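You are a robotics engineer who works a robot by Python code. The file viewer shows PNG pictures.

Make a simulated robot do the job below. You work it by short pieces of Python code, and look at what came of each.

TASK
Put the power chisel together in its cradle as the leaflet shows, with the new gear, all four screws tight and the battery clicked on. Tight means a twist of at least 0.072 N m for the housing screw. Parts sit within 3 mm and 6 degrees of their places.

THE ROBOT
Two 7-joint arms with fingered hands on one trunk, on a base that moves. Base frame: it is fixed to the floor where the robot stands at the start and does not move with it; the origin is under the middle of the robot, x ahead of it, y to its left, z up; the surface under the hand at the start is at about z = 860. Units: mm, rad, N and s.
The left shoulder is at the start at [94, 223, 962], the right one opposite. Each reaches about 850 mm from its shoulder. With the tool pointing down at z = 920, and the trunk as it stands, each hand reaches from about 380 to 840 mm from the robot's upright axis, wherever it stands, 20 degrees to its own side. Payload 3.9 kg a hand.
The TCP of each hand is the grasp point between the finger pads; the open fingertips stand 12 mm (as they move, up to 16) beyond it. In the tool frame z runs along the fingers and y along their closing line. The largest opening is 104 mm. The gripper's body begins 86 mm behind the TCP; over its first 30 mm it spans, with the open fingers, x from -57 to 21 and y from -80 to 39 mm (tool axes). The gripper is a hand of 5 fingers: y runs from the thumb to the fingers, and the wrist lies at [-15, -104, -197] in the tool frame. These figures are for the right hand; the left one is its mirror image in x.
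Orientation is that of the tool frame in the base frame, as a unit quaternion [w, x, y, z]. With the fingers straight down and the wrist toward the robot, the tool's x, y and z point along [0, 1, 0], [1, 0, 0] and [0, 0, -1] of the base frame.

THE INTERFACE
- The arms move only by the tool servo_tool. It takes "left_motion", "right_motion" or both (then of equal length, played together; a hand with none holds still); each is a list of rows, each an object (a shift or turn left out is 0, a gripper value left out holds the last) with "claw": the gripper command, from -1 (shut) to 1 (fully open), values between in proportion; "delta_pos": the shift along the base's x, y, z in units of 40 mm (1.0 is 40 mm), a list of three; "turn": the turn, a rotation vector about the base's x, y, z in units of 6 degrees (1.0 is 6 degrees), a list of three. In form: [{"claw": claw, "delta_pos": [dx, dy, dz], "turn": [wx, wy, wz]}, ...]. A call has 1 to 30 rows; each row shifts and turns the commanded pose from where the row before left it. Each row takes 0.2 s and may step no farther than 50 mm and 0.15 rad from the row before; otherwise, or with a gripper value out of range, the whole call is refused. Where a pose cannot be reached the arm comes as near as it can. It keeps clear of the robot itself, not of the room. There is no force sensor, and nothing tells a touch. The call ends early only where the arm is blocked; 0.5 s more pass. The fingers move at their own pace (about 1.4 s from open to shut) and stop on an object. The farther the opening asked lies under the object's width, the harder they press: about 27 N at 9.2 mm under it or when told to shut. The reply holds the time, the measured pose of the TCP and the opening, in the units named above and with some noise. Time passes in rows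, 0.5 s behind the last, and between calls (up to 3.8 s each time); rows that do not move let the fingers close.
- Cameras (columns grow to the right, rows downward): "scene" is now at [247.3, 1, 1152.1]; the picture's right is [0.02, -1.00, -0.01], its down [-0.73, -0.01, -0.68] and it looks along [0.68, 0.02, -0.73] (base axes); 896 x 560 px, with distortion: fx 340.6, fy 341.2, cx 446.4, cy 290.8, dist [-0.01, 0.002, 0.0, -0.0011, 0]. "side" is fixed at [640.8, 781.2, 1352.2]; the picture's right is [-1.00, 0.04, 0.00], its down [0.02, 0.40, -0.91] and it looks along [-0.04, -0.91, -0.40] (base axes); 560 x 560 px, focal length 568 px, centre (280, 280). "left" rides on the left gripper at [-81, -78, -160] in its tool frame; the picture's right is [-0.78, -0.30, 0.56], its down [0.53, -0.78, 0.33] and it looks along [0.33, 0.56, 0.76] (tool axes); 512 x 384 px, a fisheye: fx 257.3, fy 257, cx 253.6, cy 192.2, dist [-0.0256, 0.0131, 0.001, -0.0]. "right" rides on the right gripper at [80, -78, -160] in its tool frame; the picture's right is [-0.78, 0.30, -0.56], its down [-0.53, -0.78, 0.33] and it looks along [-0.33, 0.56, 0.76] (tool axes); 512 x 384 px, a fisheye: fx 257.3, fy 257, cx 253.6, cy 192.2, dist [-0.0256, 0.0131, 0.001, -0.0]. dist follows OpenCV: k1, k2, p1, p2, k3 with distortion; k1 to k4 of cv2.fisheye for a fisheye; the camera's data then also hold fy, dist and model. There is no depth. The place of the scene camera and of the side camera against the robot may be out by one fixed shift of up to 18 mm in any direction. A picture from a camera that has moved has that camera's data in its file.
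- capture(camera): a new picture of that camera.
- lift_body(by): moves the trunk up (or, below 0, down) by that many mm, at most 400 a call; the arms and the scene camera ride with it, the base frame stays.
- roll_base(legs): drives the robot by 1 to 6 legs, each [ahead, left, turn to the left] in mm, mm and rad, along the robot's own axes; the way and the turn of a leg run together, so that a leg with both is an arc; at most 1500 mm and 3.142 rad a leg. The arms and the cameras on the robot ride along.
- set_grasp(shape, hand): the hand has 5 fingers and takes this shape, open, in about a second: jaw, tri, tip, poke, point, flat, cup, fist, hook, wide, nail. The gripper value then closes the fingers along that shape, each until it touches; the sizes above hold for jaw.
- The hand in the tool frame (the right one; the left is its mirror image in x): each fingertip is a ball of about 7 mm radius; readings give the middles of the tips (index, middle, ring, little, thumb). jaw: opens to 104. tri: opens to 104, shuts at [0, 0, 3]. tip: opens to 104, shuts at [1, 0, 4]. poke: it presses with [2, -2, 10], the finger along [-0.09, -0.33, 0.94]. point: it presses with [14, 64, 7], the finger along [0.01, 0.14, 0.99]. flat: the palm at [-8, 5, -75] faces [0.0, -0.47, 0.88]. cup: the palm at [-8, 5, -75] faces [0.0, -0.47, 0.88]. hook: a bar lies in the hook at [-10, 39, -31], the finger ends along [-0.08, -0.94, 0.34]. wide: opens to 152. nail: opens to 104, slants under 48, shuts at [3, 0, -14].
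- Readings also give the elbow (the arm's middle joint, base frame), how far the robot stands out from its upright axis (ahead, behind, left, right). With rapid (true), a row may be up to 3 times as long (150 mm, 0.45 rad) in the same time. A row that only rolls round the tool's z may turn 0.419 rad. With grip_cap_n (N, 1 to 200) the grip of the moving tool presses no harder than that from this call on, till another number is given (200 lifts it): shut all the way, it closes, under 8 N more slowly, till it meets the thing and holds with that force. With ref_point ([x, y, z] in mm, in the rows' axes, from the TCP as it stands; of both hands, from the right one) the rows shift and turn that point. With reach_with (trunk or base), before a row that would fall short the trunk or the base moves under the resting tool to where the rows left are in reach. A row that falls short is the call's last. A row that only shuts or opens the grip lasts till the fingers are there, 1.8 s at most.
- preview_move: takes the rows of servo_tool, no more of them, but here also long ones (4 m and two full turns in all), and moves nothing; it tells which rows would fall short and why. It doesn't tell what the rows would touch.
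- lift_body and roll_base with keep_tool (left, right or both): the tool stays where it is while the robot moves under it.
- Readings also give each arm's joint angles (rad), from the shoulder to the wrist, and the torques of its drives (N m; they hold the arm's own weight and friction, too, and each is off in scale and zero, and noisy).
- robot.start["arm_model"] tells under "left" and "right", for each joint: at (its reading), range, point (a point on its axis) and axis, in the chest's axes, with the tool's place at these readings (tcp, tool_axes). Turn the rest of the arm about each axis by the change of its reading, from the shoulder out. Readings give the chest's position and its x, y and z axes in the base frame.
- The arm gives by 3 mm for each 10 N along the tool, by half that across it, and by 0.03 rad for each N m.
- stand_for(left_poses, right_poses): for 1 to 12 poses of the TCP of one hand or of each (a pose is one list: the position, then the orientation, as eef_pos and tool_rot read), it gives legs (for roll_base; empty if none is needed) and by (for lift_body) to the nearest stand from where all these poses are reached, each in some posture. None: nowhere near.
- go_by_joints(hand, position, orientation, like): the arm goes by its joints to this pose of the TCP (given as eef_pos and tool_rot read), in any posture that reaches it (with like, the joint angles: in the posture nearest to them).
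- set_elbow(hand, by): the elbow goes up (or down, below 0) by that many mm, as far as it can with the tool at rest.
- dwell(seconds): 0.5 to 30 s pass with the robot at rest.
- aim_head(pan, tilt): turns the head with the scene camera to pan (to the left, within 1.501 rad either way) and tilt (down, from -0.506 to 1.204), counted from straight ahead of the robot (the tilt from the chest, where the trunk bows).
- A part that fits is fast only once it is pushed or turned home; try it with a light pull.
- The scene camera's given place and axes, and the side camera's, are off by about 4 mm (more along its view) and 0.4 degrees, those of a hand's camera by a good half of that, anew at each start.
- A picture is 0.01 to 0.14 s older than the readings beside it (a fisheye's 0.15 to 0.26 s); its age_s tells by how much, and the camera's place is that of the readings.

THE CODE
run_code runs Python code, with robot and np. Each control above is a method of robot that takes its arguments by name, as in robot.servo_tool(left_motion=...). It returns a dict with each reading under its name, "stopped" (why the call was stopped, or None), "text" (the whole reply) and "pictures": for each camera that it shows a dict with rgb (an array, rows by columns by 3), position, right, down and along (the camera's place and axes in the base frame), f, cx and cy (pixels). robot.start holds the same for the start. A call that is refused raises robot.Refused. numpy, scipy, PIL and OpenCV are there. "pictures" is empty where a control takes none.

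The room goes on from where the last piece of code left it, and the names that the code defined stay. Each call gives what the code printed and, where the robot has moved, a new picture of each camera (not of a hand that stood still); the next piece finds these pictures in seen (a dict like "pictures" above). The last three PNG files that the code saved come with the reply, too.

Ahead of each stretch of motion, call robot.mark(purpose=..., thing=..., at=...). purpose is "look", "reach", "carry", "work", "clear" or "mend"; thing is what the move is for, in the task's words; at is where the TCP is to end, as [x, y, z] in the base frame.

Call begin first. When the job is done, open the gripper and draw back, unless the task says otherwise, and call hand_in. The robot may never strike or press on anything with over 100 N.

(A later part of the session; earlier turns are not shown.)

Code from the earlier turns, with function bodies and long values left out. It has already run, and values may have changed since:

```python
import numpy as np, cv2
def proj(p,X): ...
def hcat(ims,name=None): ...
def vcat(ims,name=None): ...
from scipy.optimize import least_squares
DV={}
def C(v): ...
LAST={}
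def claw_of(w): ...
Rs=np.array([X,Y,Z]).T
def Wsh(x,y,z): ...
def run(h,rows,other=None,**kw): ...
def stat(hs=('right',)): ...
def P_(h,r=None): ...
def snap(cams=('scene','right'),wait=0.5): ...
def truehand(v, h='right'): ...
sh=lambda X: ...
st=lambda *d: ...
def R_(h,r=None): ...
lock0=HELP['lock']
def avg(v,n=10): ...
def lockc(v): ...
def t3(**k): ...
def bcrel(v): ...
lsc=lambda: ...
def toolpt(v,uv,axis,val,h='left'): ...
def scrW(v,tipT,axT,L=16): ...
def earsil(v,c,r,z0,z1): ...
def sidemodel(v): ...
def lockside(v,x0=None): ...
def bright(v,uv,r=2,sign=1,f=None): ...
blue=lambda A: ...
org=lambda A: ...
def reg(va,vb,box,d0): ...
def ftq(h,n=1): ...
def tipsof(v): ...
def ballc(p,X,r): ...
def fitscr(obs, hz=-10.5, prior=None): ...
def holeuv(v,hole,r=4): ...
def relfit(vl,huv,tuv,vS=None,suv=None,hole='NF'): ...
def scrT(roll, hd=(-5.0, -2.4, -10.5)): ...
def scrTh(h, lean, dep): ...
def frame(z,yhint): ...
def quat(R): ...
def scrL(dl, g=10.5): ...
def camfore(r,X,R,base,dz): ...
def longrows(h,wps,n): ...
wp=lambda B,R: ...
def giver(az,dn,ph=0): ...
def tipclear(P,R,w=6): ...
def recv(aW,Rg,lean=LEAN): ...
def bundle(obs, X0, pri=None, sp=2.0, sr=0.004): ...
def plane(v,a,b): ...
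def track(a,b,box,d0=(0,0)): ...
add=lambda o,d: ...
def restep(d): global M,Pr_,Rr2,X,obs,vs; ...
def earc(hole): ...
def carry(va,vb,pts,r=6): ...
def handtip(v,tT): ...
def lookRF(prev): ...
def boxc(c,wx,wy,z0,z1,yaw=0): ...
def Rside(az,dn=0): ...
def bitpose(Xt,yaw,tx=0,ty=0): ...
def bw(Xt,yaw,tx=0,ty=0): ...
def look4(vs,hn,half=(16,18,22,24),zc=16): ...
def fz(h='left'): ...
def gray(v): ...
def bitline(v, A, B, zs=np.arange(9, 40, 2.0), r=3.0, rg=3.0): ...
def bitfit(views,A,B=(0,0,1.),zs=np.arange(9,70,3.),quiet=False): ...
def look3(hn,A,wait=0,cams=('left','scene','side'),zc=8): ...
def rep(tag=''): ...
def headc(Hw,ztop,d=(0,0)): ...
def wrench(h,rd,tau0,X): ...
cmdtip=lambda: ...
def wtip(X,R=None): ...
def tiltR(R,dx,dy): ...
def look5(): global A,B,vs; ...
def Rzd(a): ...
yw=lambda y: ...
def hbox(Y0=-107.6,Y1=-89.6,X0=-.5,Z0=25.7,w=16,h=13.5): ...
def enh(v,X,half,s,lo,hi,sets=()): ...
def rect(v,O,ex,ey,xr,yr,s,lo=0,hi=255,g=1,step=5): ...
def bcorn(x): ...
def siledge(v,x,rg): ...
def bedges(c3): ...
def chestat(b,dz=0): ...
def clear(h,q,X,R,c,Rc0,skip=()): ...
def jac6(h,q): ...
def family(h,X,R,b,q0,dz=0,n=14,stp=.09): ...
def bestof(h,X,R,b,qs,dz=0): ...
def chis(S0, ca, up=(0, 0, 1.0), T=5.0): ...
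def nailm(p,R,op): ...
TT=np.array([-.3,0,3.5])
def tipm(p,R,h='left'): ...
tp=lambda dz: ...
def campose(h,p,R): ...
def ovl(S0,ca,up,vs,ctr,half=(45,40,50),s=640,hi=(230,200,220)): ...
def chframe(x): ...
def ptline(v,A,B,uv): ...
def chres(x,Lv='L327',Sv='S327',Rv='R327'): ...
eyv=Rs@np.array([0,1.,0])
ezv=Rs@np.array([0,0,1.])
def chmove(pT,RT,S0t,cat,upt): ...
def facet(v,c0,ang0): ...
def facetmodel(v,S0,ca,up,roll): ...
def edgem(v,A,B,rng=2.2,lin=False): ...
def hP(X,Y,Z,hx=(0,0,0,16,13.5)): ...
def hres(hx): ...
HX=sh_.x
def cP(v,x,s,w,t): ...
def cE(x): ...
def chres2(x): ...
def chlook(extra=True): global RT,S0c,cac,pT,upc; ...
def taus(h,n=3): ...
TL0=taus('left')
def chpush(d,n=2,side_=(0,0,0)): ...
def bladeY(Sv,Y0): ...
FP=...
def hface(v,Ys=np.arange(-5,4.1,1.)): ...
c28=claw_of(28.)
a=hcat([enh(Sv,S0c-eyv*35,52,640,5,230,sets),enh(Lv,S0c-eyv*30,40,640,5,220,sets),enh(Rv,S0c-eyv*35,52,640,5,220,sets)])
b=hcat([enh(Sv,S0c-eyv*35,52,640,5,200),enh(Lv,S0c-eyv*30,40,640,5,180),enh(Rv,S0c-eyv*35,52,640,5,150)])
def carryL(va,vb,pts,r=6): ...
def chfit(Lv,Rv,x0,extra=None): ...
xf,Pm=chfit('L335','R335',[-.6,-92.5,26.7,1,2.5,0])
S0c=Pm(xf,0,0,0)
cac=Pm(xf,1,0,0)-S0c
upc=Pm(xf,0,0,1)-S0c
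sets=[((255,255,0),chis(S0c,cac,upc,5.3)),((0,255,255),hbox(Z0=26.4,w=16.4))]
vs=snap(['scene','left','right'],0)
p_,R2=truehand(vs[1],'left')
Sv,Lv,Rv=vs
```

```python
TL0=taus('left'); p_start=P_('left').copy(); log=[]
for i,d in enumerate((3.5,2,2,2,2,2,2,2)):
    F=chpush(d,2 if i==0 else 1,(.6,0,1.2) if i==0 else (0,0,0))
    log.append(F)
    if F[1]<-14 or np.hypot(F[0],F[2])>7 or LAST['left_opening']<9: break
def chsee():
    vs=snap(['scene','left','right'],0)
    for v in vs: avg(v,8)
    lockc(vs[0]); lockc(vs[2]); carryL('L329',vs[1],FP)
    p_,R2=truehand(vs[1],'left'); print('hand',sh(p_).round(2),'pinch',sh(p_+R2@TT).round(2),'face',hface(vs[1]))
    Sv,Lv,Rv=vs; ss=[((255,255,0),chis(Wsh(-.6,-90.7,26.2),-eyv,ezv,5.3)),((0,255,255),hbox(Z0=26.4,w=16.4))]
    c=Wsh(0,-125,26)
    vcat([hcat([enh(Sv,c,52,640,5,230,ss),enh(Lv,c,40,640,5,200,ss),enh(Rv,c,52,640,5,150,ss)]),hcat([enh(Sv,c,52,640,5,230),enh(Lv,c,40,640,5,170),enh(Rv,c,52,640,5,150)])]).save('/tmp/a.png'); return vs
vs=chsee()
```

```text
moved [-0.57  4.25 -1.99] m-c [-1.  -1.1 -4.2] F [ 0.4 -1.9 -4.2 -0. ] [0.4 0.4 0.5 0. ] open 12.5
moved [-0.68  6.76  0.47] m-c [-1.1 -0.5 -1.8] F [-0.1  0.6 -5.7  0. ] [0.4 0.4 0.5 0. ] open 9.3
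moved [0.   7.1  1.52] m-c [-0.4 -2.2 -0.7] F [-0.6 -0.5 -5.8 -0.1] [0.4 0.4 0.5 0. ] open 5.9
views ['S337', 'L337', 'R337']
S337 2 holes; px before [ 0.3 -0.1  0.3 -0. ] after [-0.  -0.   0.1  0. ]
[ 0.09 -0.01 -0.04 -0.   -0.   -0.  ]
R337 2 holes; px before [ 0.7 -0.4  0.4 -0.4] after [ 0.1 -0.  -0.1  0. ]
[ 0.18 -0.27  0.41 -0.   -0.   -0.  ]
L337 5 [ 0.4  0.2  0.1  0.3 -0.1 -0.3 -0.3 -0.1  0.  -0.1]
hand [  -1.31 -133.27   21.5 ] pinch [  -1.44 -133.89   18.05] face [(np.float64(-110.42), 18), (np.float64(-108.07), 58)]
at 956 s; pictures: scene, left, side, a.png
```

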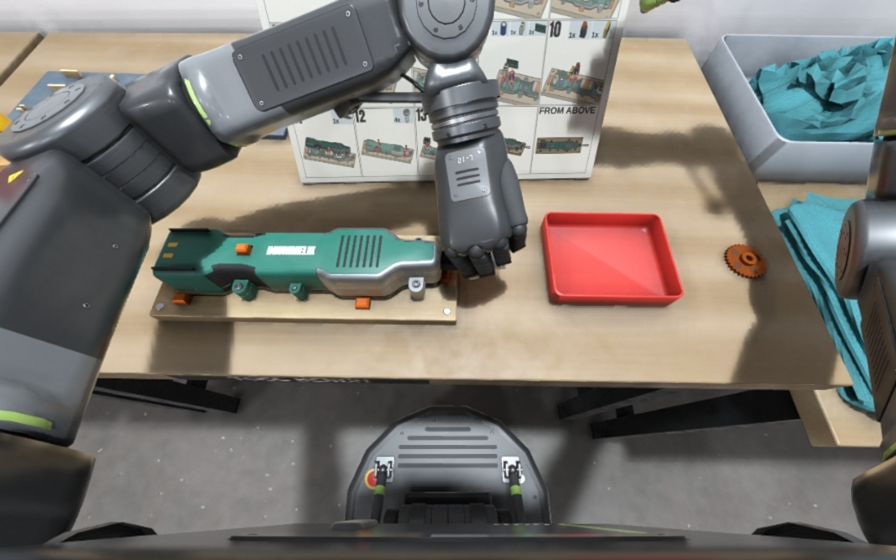

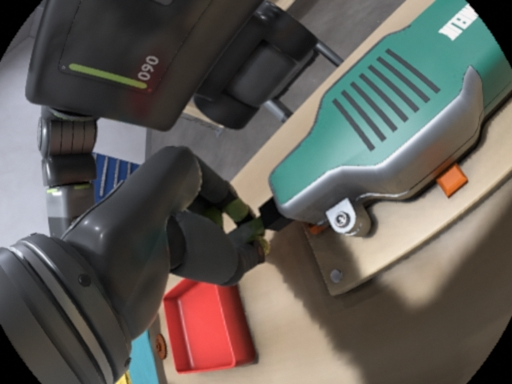

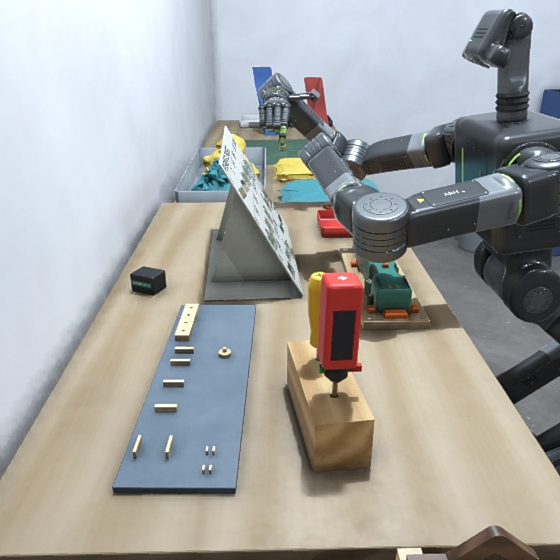

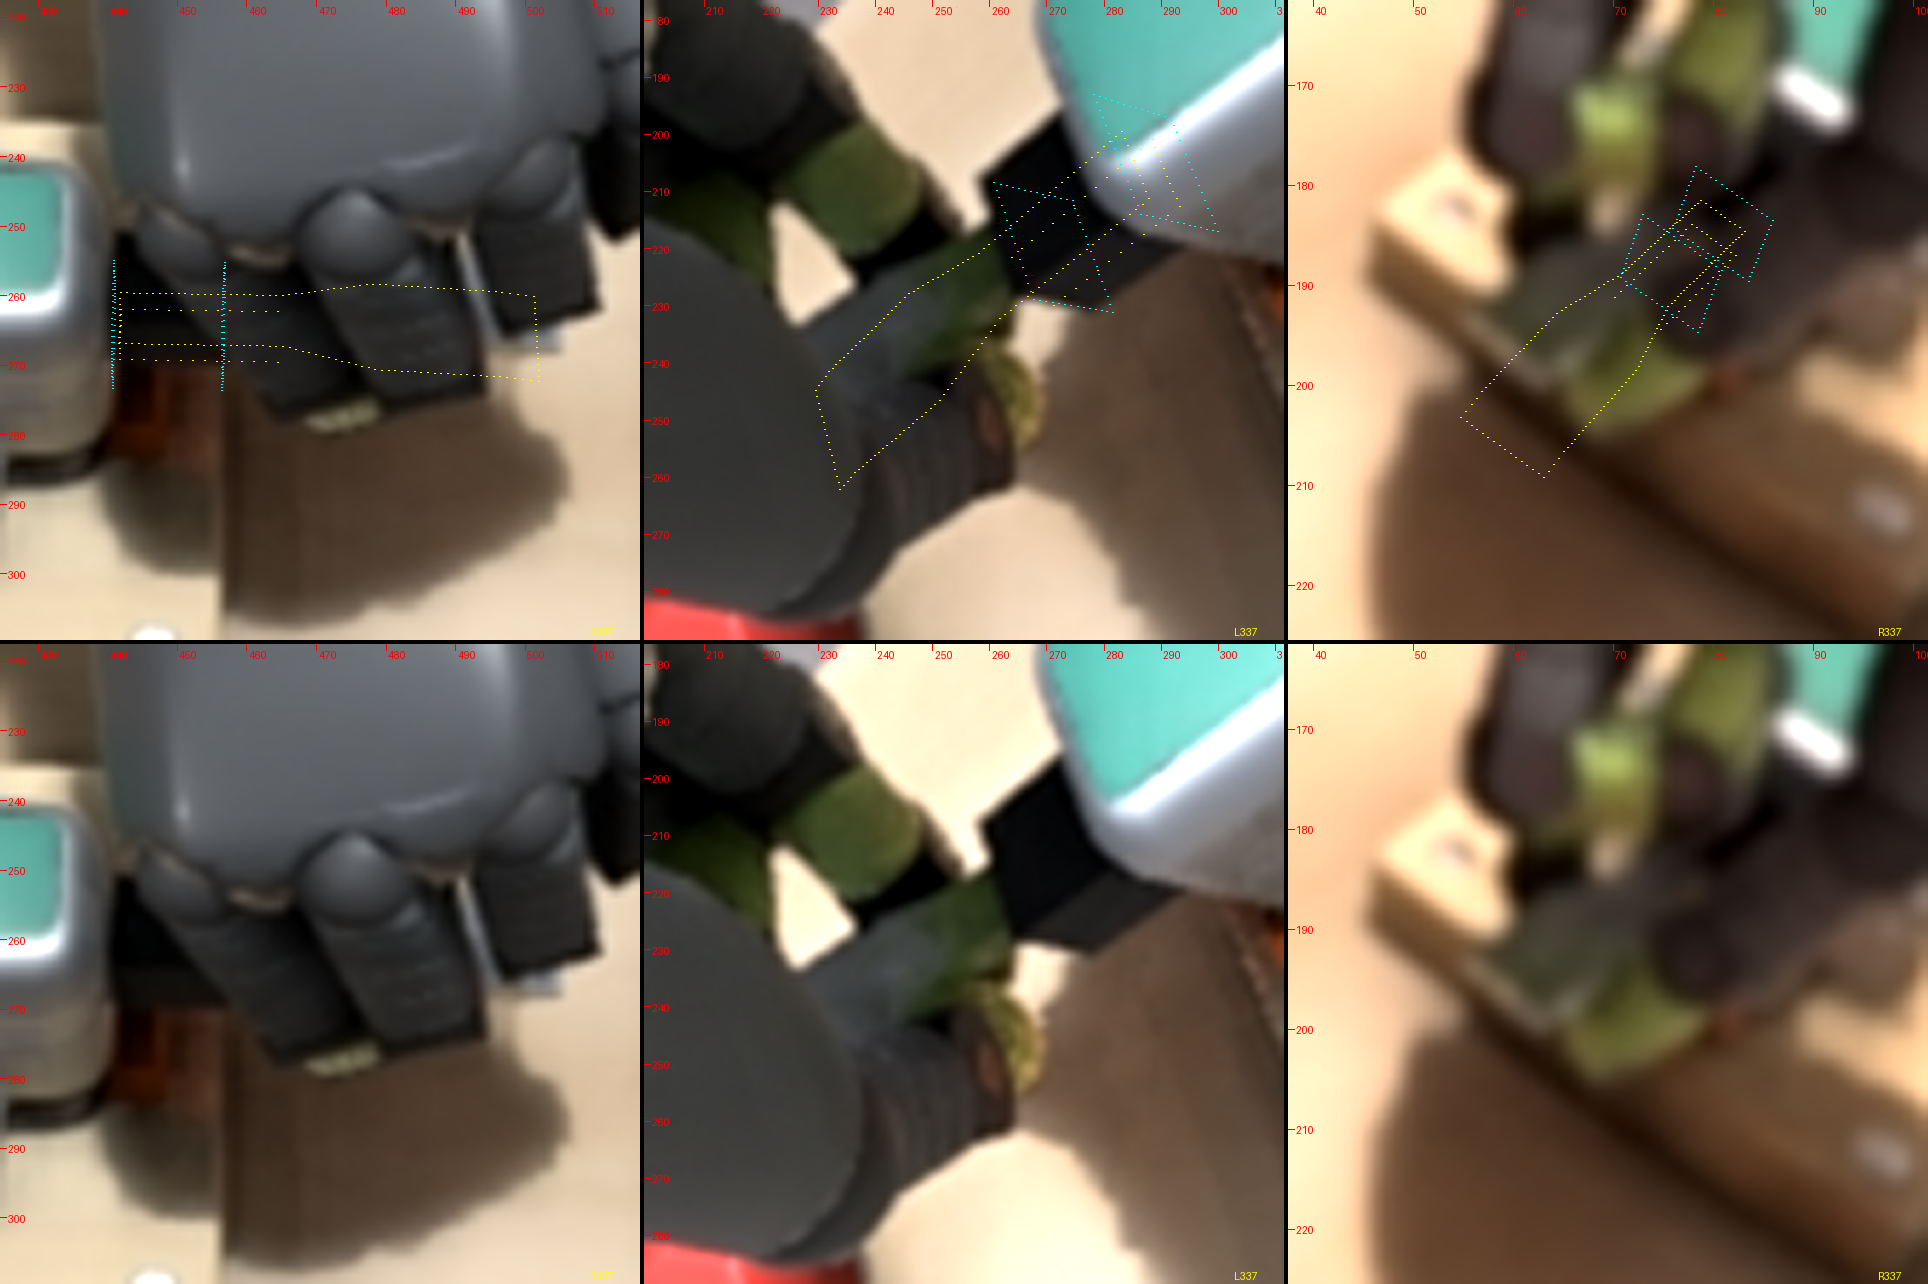

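```python
a=hcat([enh(v,Wsh(0,-40,20),90,900,5,230) for v in ('S336','S337')])
b=hcat([enh(v,Wsh(0,150,20),90,900,5,230) for v in ('S336','S337')])
vcat([a,b]).save('/tmp/a.png')
DV.pop('L337',None); lockc('L337')
hcat([enh(v,Wsh(20,-55,15),70,900,5,230) for v in ('L329','L337')]).save('/tmp/b.png')
```

```text
L337 1 holes; px before [-0.1 -1.1] after [-0. -0.]
[-0.05 -0.6   0.23 -0.    0.    0.  ]
at 956 s; pictures: a.png, b.png
```

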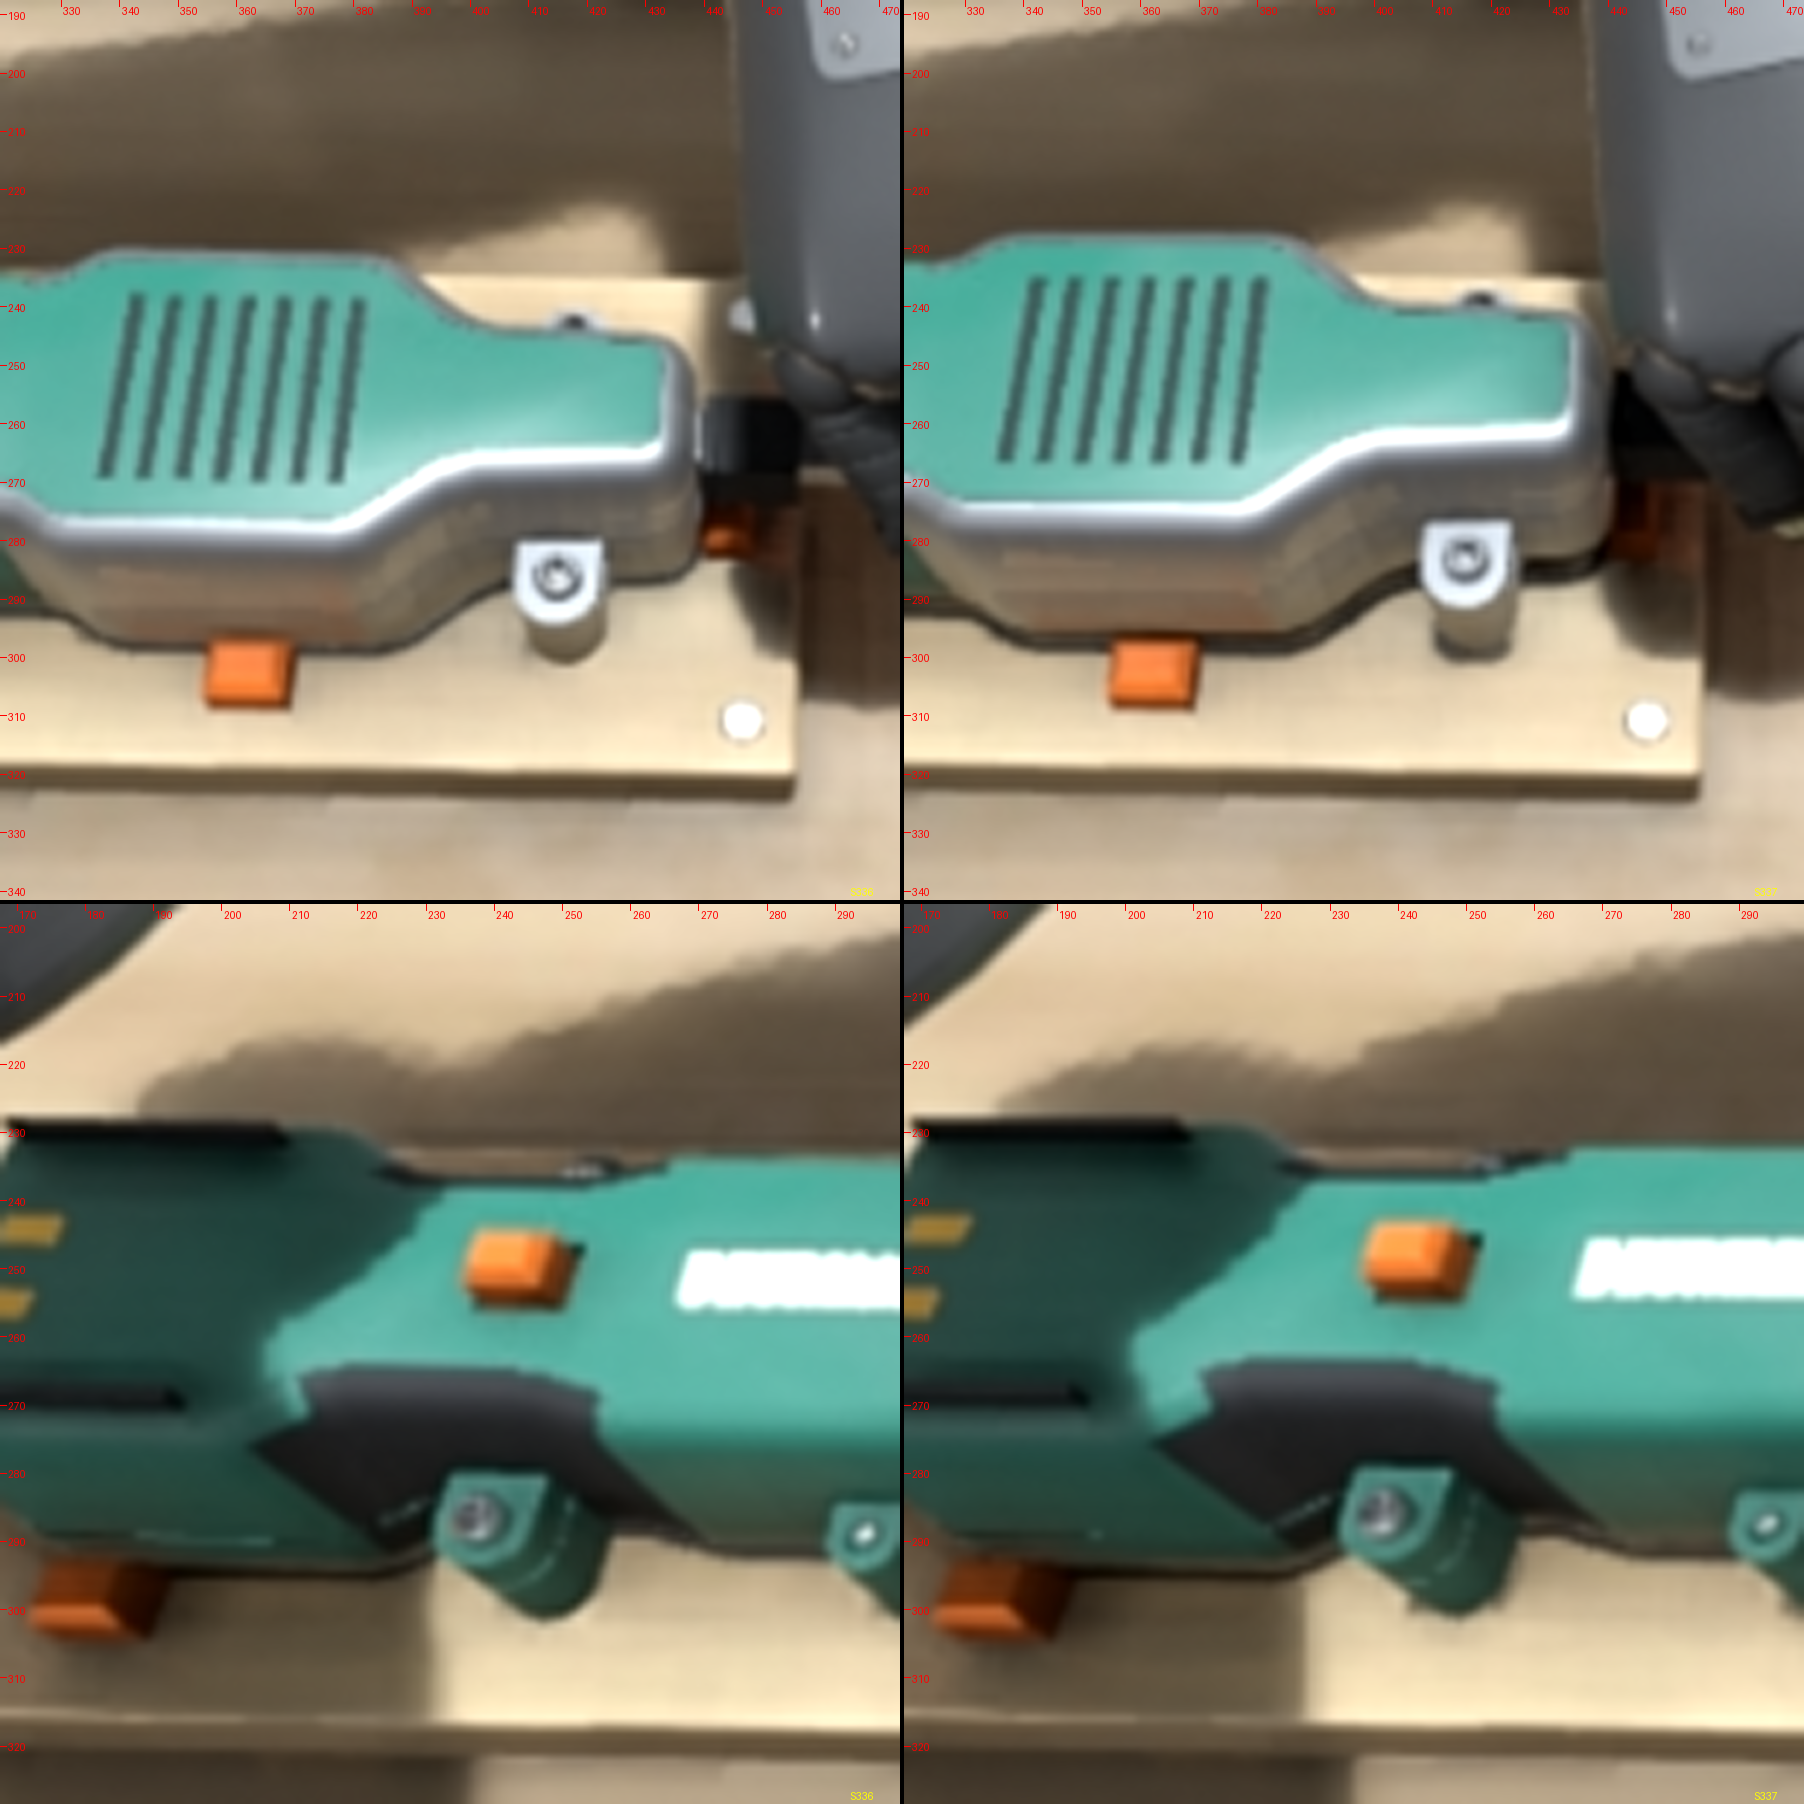

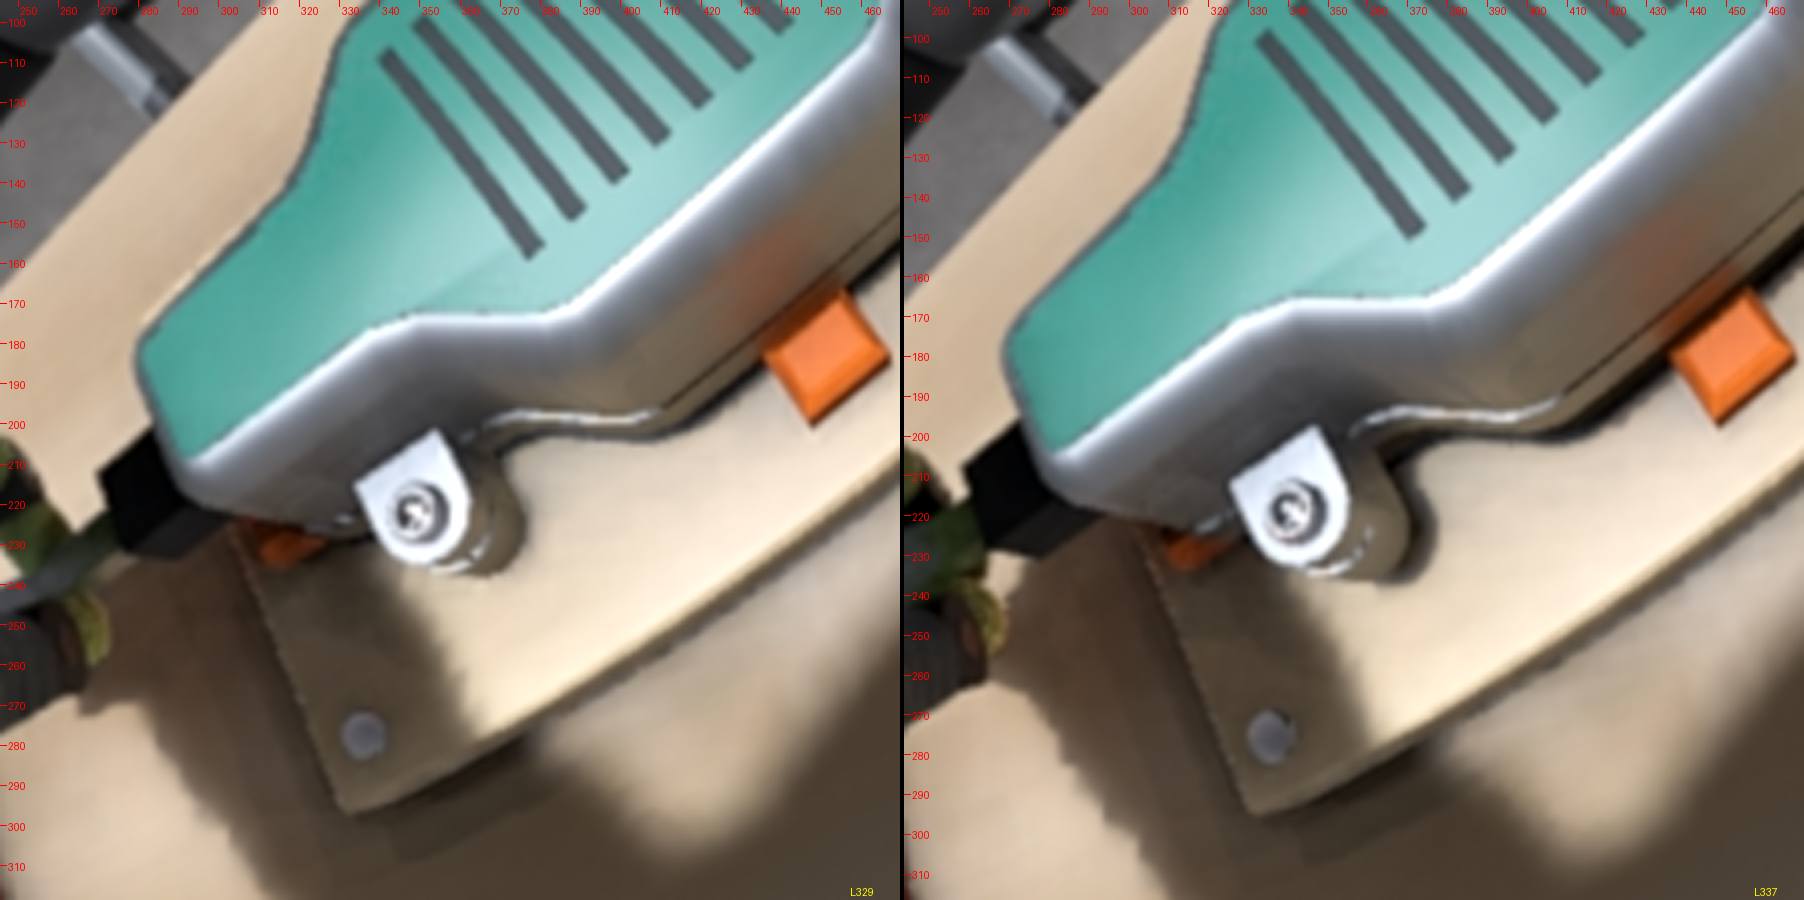

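```python
robot.mark(purpose='mend',thing='lower the power chisel back into its cradle',at=[399,-453,893])
F=chpush(0,5,(0,0,-10))
for i in range(3):
    if F[2]>-1.5: break
    F=chpush(0,1,(0,0,-2.5))
vs=snap(['scene','left','right'],0)
for v in vs: avg(v,8); lockc(v)
Sv,Lv,Rv=vs; c=Wsh(0,-125,26)
ss=[((255,255,0),chis(Wsh(-.6,-90.7,26.2),-eyv,ezv,5.3)),((0,255,255),hbox(Z0=26.4,w=16.4))]
vcat([hcat([enh(Sv,c,52,640,5,230,ss),enh(Lv,c,40,640,5,200,ss),enh(Rv,c,52,640,5,150,ss)]),hcat([enh(v,Wsh(0,-40,20),90,640,5,230) for v in ('S336',Sv)]+[enh(Lv,Wsh(20,-55,15),70,640,5,230)])]).save('/tmp/a.png')
```

```text
moved [-1.52  7.63 -7.59] m-c [-1.9 -1.7  0.2] F [-0.2  0.5 -3.5  0.1] [0.4 0.4 0.5 0. ] open 5.9
moved [ -0.22   7.3  -10.86] m-c [-0.6 -2.  -0.6] F [0.5 0.3 0.  0. ] [0.4 0.4 0.5 0. ] open 6.4
views ['S338', 'L338', 'R338']
S338 2 holes; px before [ 0.4 -0.2  0.4 -0. ] after [-0.  -0.1  0.1  0. ]
[ 0.12 -0.02 -0.03 -0.   -0.   -0.  ]
L338 1 holes; px before [-1.4 -0.8] after [-0. -0.]
[-0.73 -0.41  0.37 -0.    0.   -0.  ]
R338 1 holes; px before [ 0.5 -0.4] after [ 0. -0.]
[ 0.32 -0.25  0.25 -0.   -0.   -0.  ]
at 958 s; pictures: scene, left, side, a.png
```

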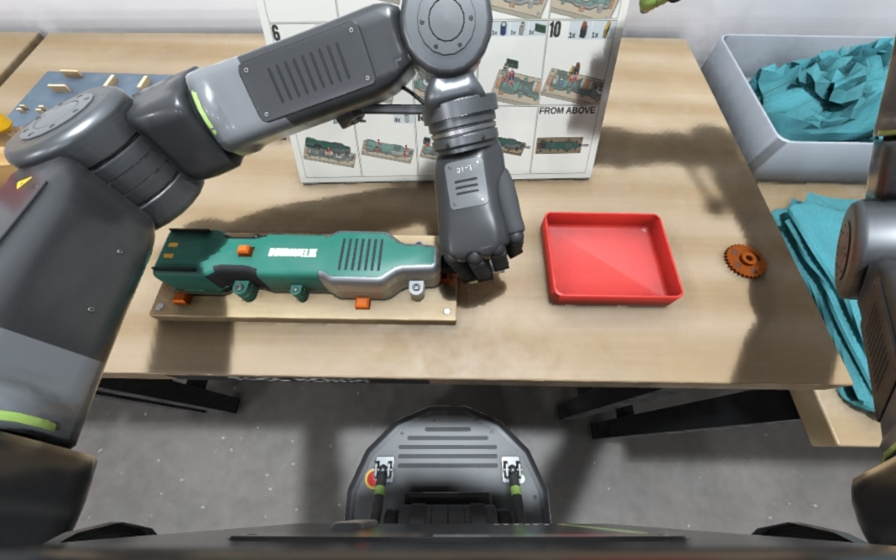

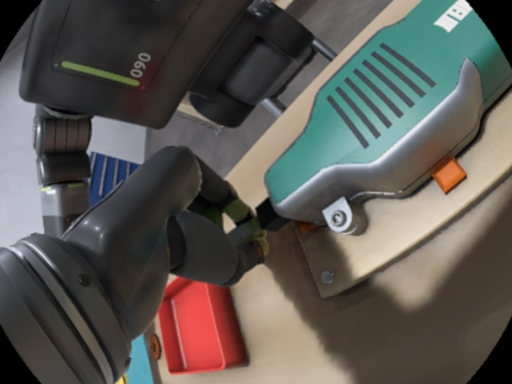

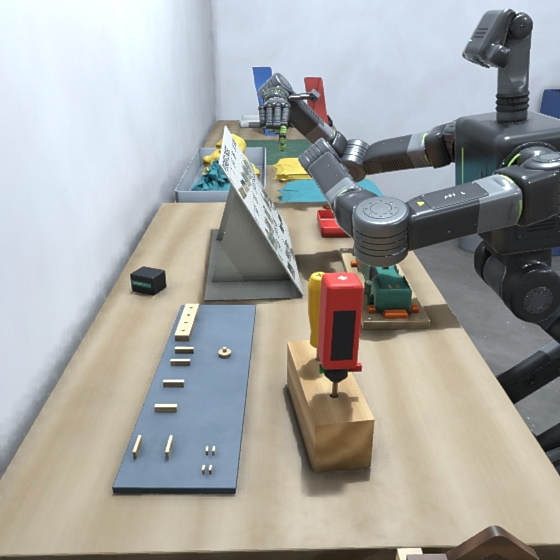

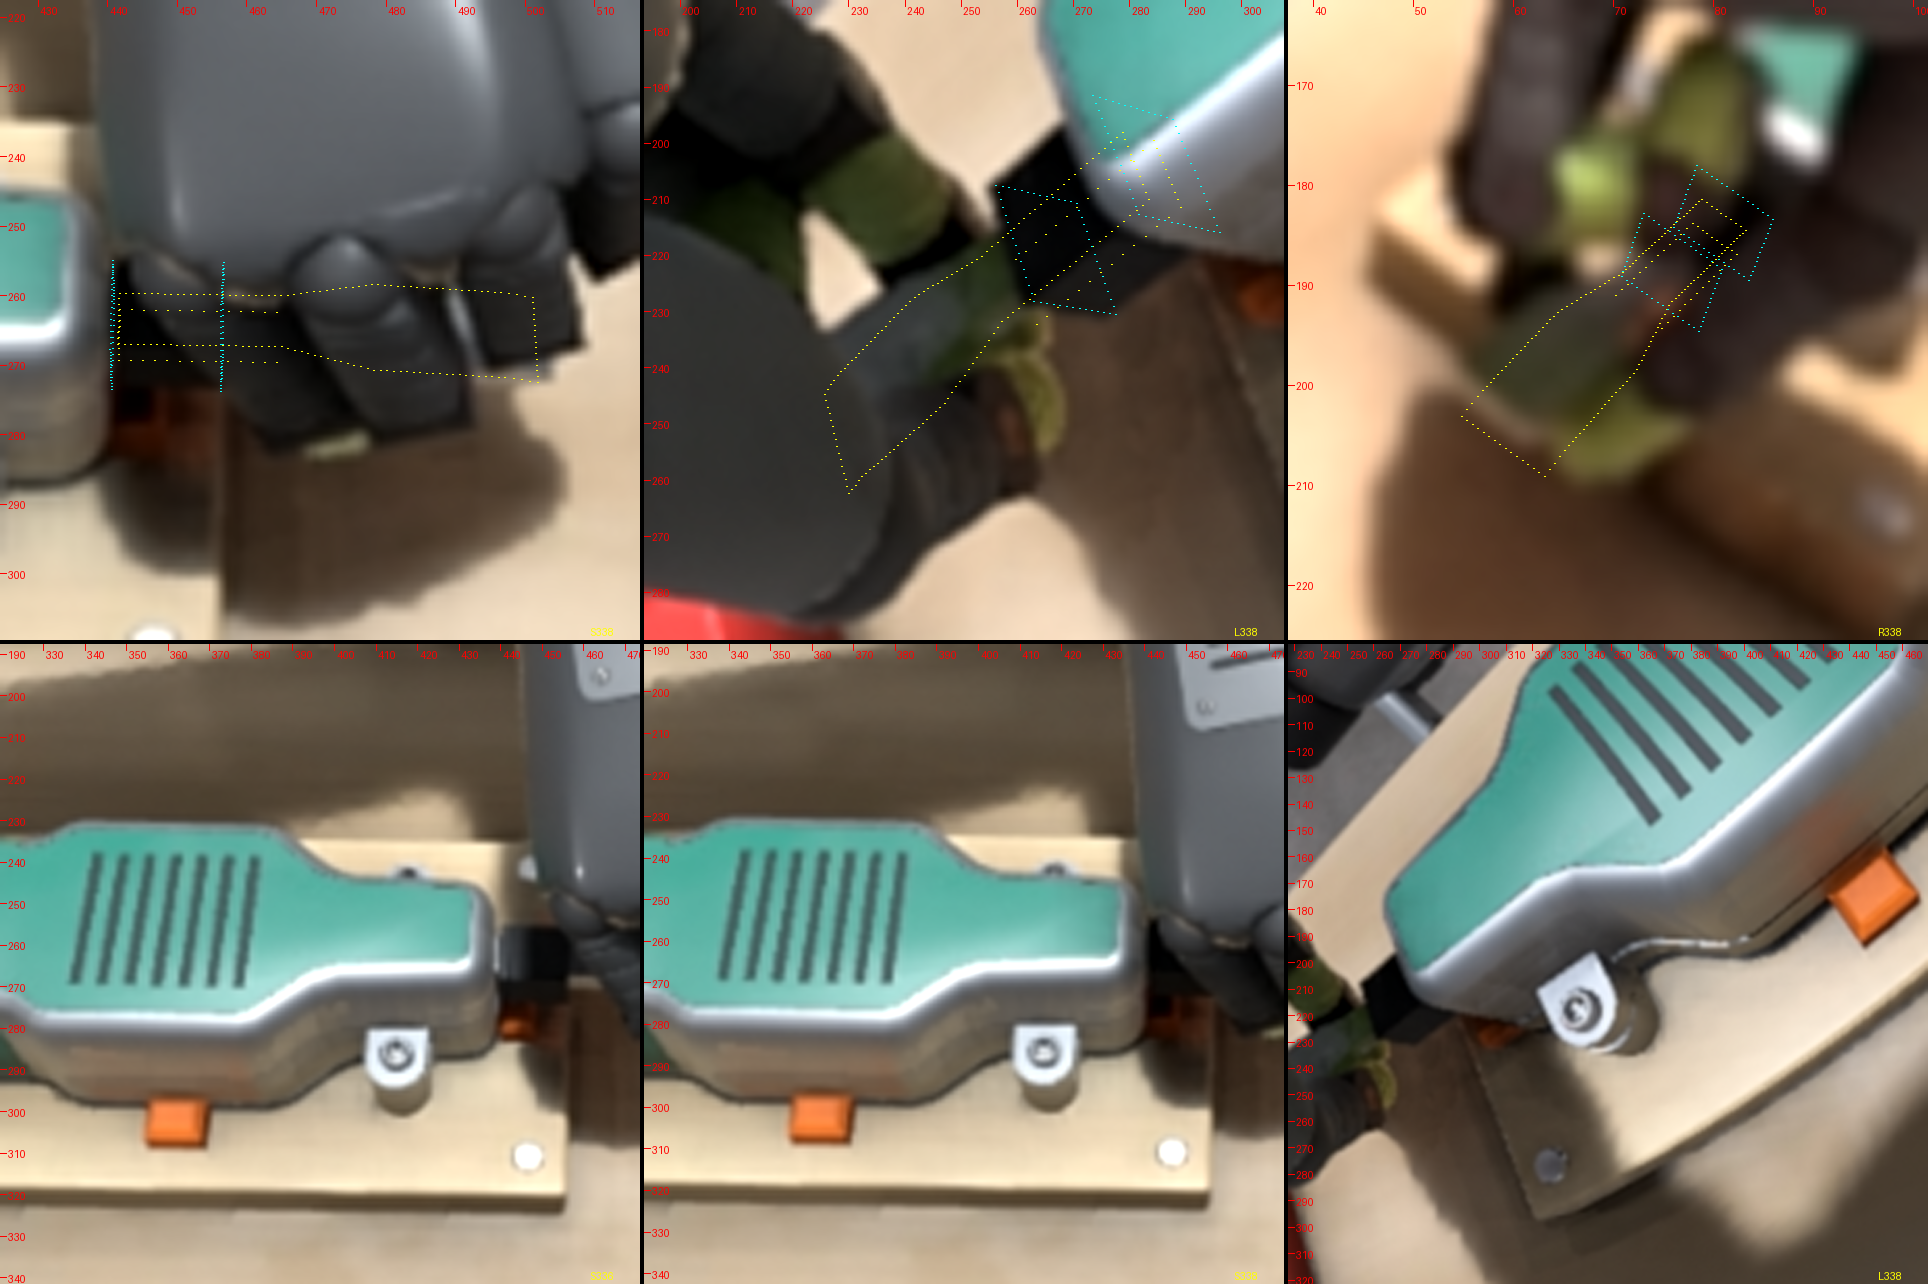

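```python
def toolshift(va,vb):
    out=[]
    for nm,X in (('grille1',Wsh(-15,-25,47.3)),('grille2',Wsh(15,15,47.3)),('ear',Wsh(-27,-66,28)),('logo',Wsh(0,50,47.3)),('switch',Wsh(0,122.7,55)),('post',Wsh(-42,-5,8))):
        ua=proj(C(va),X); ub=proj(C(vb),X); d,e=reg(va,vb,(ua[0]-6,ua[1]-6,ua[0]+6,ua[1]+6),ub-ua); out.append((nm,(ua+d[:2]-ub).round(2).tolist()))
    print(out)
toolshift('S326','S338'); toolshift('S326','S337')
carryL('L329','L338',FP); p_,R2=truehand('L338','left'); print('hand',sh(p_).round(2),'face',hface('L338'))
```

```text
[('grille1', [0.95, -0.05]), ('grille2', [0.89, 0.21]), ('ear', [0.97, 0.1]), ('logo', [0.99, 0.13]), ('switch', [0.95, 0.17]), ('post', [0.33, -0.01])]
[('grille1', [-0.59, -3.29]), ('grille2', [-0.78, -2.89]), ('ear', [0.7, -3.22]), ('logo', [-0.83, -2.27]), ('switch', [-0.94, -1.0]), ('post', [0.23, 0.17])]
L338 6 [ 0.   0.   0.1  0.  -0.   0.1 -0.  -0.1 -0.1  0.   0.   0.1]
hand [  -1.51 -132.82   17.65] face [(np.float64(-108.8), 19), (np.float64(-108.3), 23)]
at 958 s; pictures: none, as the robot has not moved
```

```python
robot.mark(purpose='mend',thing='grip the chisel anew at its thick part',at=[398,-445,908])
run('left',[{'claw':c28}]); print(LAST['left_opening'],wrench('left',LAST,TL0,P_('left')+R_('left')@TT)[0].round(1))
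d_=Rs@np.array([-.9,8.0,12.2])
run('left',[st(*(d_/3)) for i in range(3)]); stat(['left'])
vs=snap(['scene','left','right'],0.5)
for v in vs: avg(v,10)
lockc(vs[0]); lockc(vs[2]); carryL('L329',vs[1],FP); toolshift('S326',vs[0])
p_,R2=truehand(vs[1],'left'); print('hand',sh(p_).round(2),'face',hface(vs[1]))
Sv,Lv,Rv=vs
xf,Pm=chfit(Lv,Rv,[-.6,-93,26.5,0,2.3,0]); print('s32',sh(Pm(xf,32,0,0)),'tip',sh(Pm(xf,68.2,0,-.8)))
S0c=Pm(xf,0,0,0); cac=Pm(xf,1,0,0)-S0c; upc=Pm(xf,0,0,1)-S0c
sets=[((255,255,0),chis(S0c,cac,upc,5.3)),((0,255,255),hbox(Z0=26.4,w=16.4))]
hcat([enh(Sv,S0c-eyv*35,50,640,5,230,sets),enh(Lv,S0c-eyv*35,36,640,5,200,sets),enh(Rv,S0c-eyv*35,45,640,5,130,sets)]).save('/tmp/a.png')
```

```text
28.0 [0.3 0.3 1.5 0. ]
left t 960.9 [ 396.68 -444.65  906.88] ypr [179.64  -2.22  15.54] open 28.0 q [ 1.51  0.29 -1.3   1.7   2.15 -1.67 -1.73] m-c [-1.98 -1.69 -0.15]
views ['S339', 'L339', 'R339']
S339 2 holes; px before [ 0.5 -0.3  0.3 -0. ] after [ 0.  -0.1  0.   0.1]
[ 0.08 -0.02  0.04 -0.   -0.   -0.  ]
R339 2 holes; px before [ 0.4 -0.5  0.5 -0.2] after [-0.  -0.1  0.1  0.1]
[ 0.45 -0.22  0.06 -0.   -0.   -0.  ]
L339 6 [ 0.2 -0.   0.2  0.  -0.1 -0.1 -0.2  0.1 -0.2  0.1  0.  -0.1]
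[('grille1', [0.98, 0.0]), ('grille2', [0.97, 0.19]), ('ear', [0.91, 0.14]), ('logo', [1.04, 0.17]), ('switch', [1.03, 0.17]), ('post', [0.36, 0.0])]
hand [  -2.4  -125.09   29.38] face [(np.float64(-108.54), 43), (np.float64(-108.98), 28)]
[(1.1, 53), (-0.1, 90), (-0.2, 33), (-0.2, 100), (1.1, 21), (-1.1, 15), (-1.1, 9), (1.1, 36), (0.0, 71)]
[ -0.71 -91.84  27.82  -0.58   5.32   2.47] [ 3.  -0.2 -0.1 -0.4  2.8 -2.5 -1.8  1.9  0.  -0.7  0.4  1.2]
s32 [  -1.16 -123.7    24.87] tip [  -1.71 -159.67   20.73]
at 961 s; pictures: scene, left, side, a.png
```

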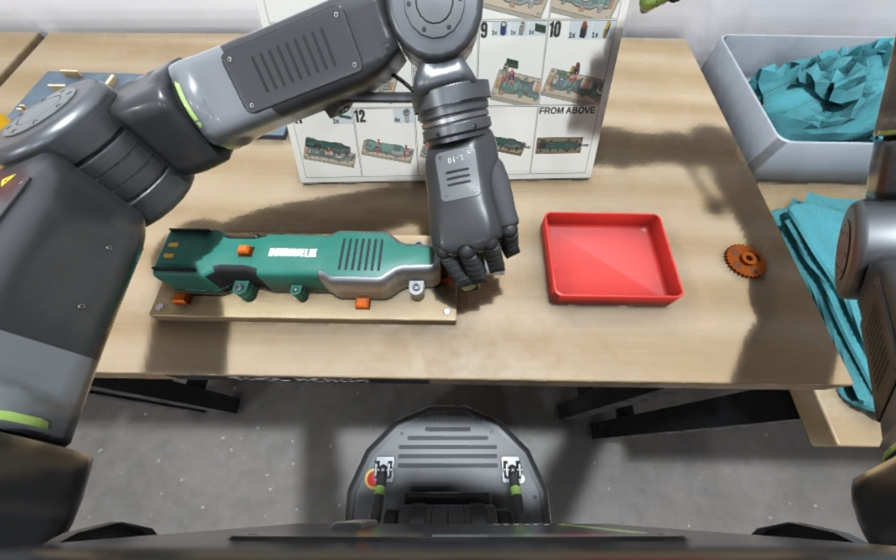

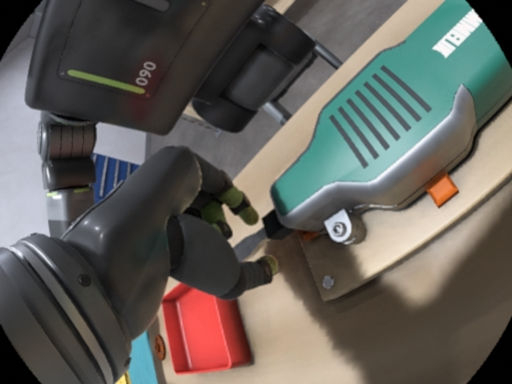

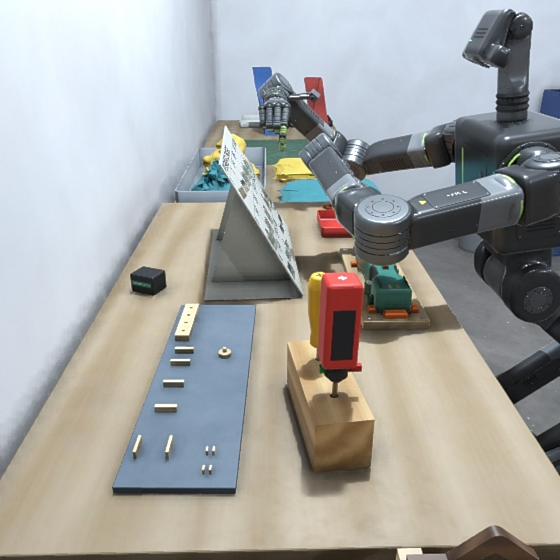

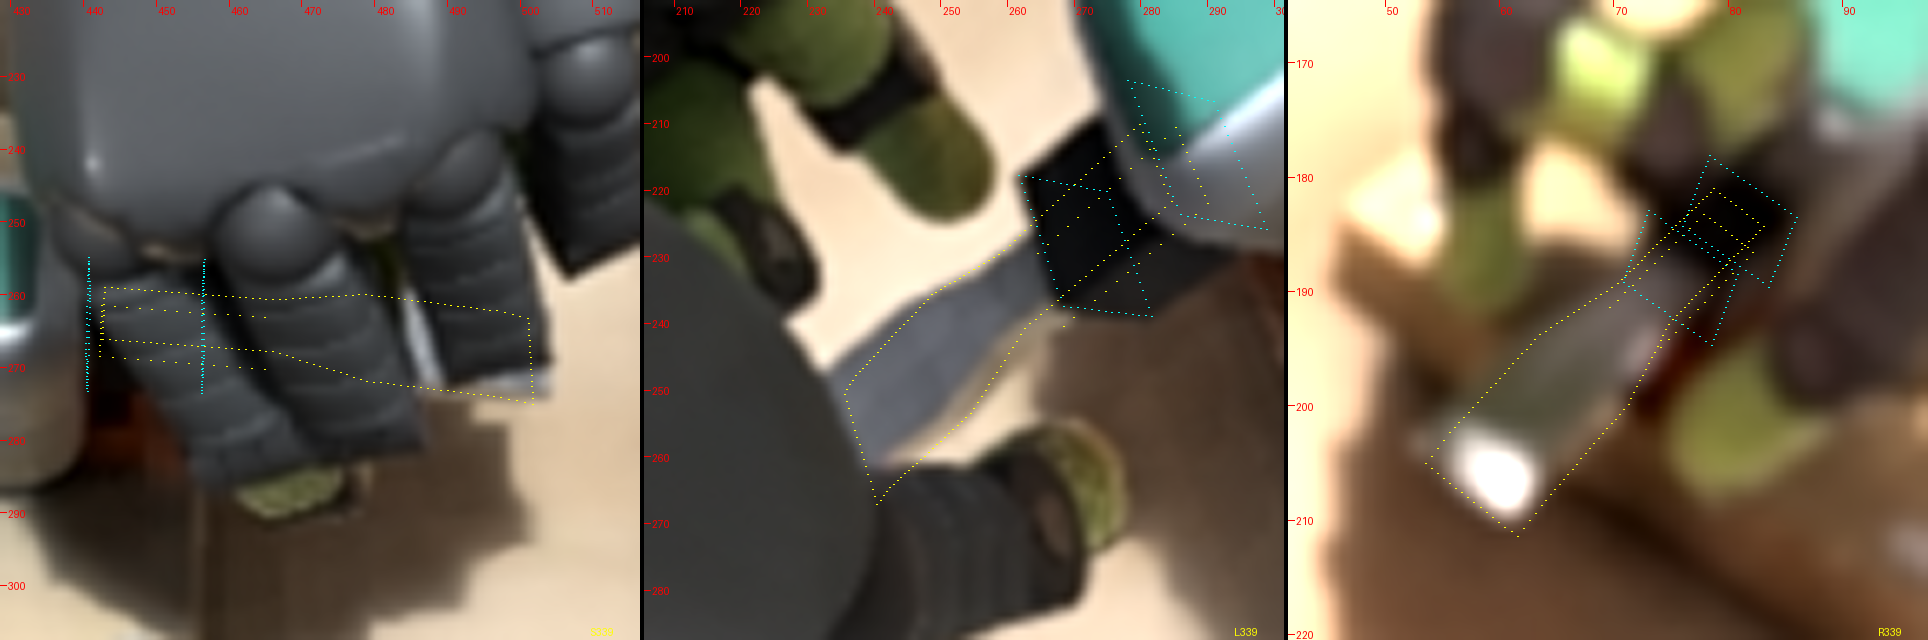

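```python
run('left',[st(*(Rs@np.array([-.3,2.5,1.0])))]); TL0=taus('left'); p_start=P_('left').copy()
run('left',[{'claw':-1.0}]); stat(['left']); print(wrench('left',LAST,TL0,P_('left')+R_('left')@TT)[0].round(1))
vs=chsee()
```

```text
left t 963.6 [ 398.33 -440.91  907.63] ypr [179.61  -2.26  15.59] open 3.6 q [ 1.51  0.29 -1.29  1.71  2.15 -1.67 -1.73] m-c [-0.07 -0.44 -0.4 ]
[ 0.8 -0.1  0.1 -0.1]
views ['S340', 'L340', 'R340']
S340 2 holes; px before [ 0.5 -0.3  0.3 -0. ] after [ 0.  -0.1  0.   0.1]
[ 0.08 -0.02  0.04 -0.   -0.   -0.  ]
R340 2 holes; px before [ 0.8 -0.4  0.5 -0.2] after [ 0.1 -0.1 -0.1  0.1]
[ 0.27 -0.18  0.37  0.   -0.   -0.  ]
L340 7 [ 0.3  0.1  0.4  0.1 -0.  -0.2 -0.  -0.3  0.2  0.1 -0.9  0.4  0.  -0.2]
hand [  -3.24 -122.17   30.21] pinch [  -3.37 -122.83   26.77] face [(np.float64(-108.73), 24), (np.float64(-108.63), 26)]
at 964 s; pictures: scene, left, side, a.png
```

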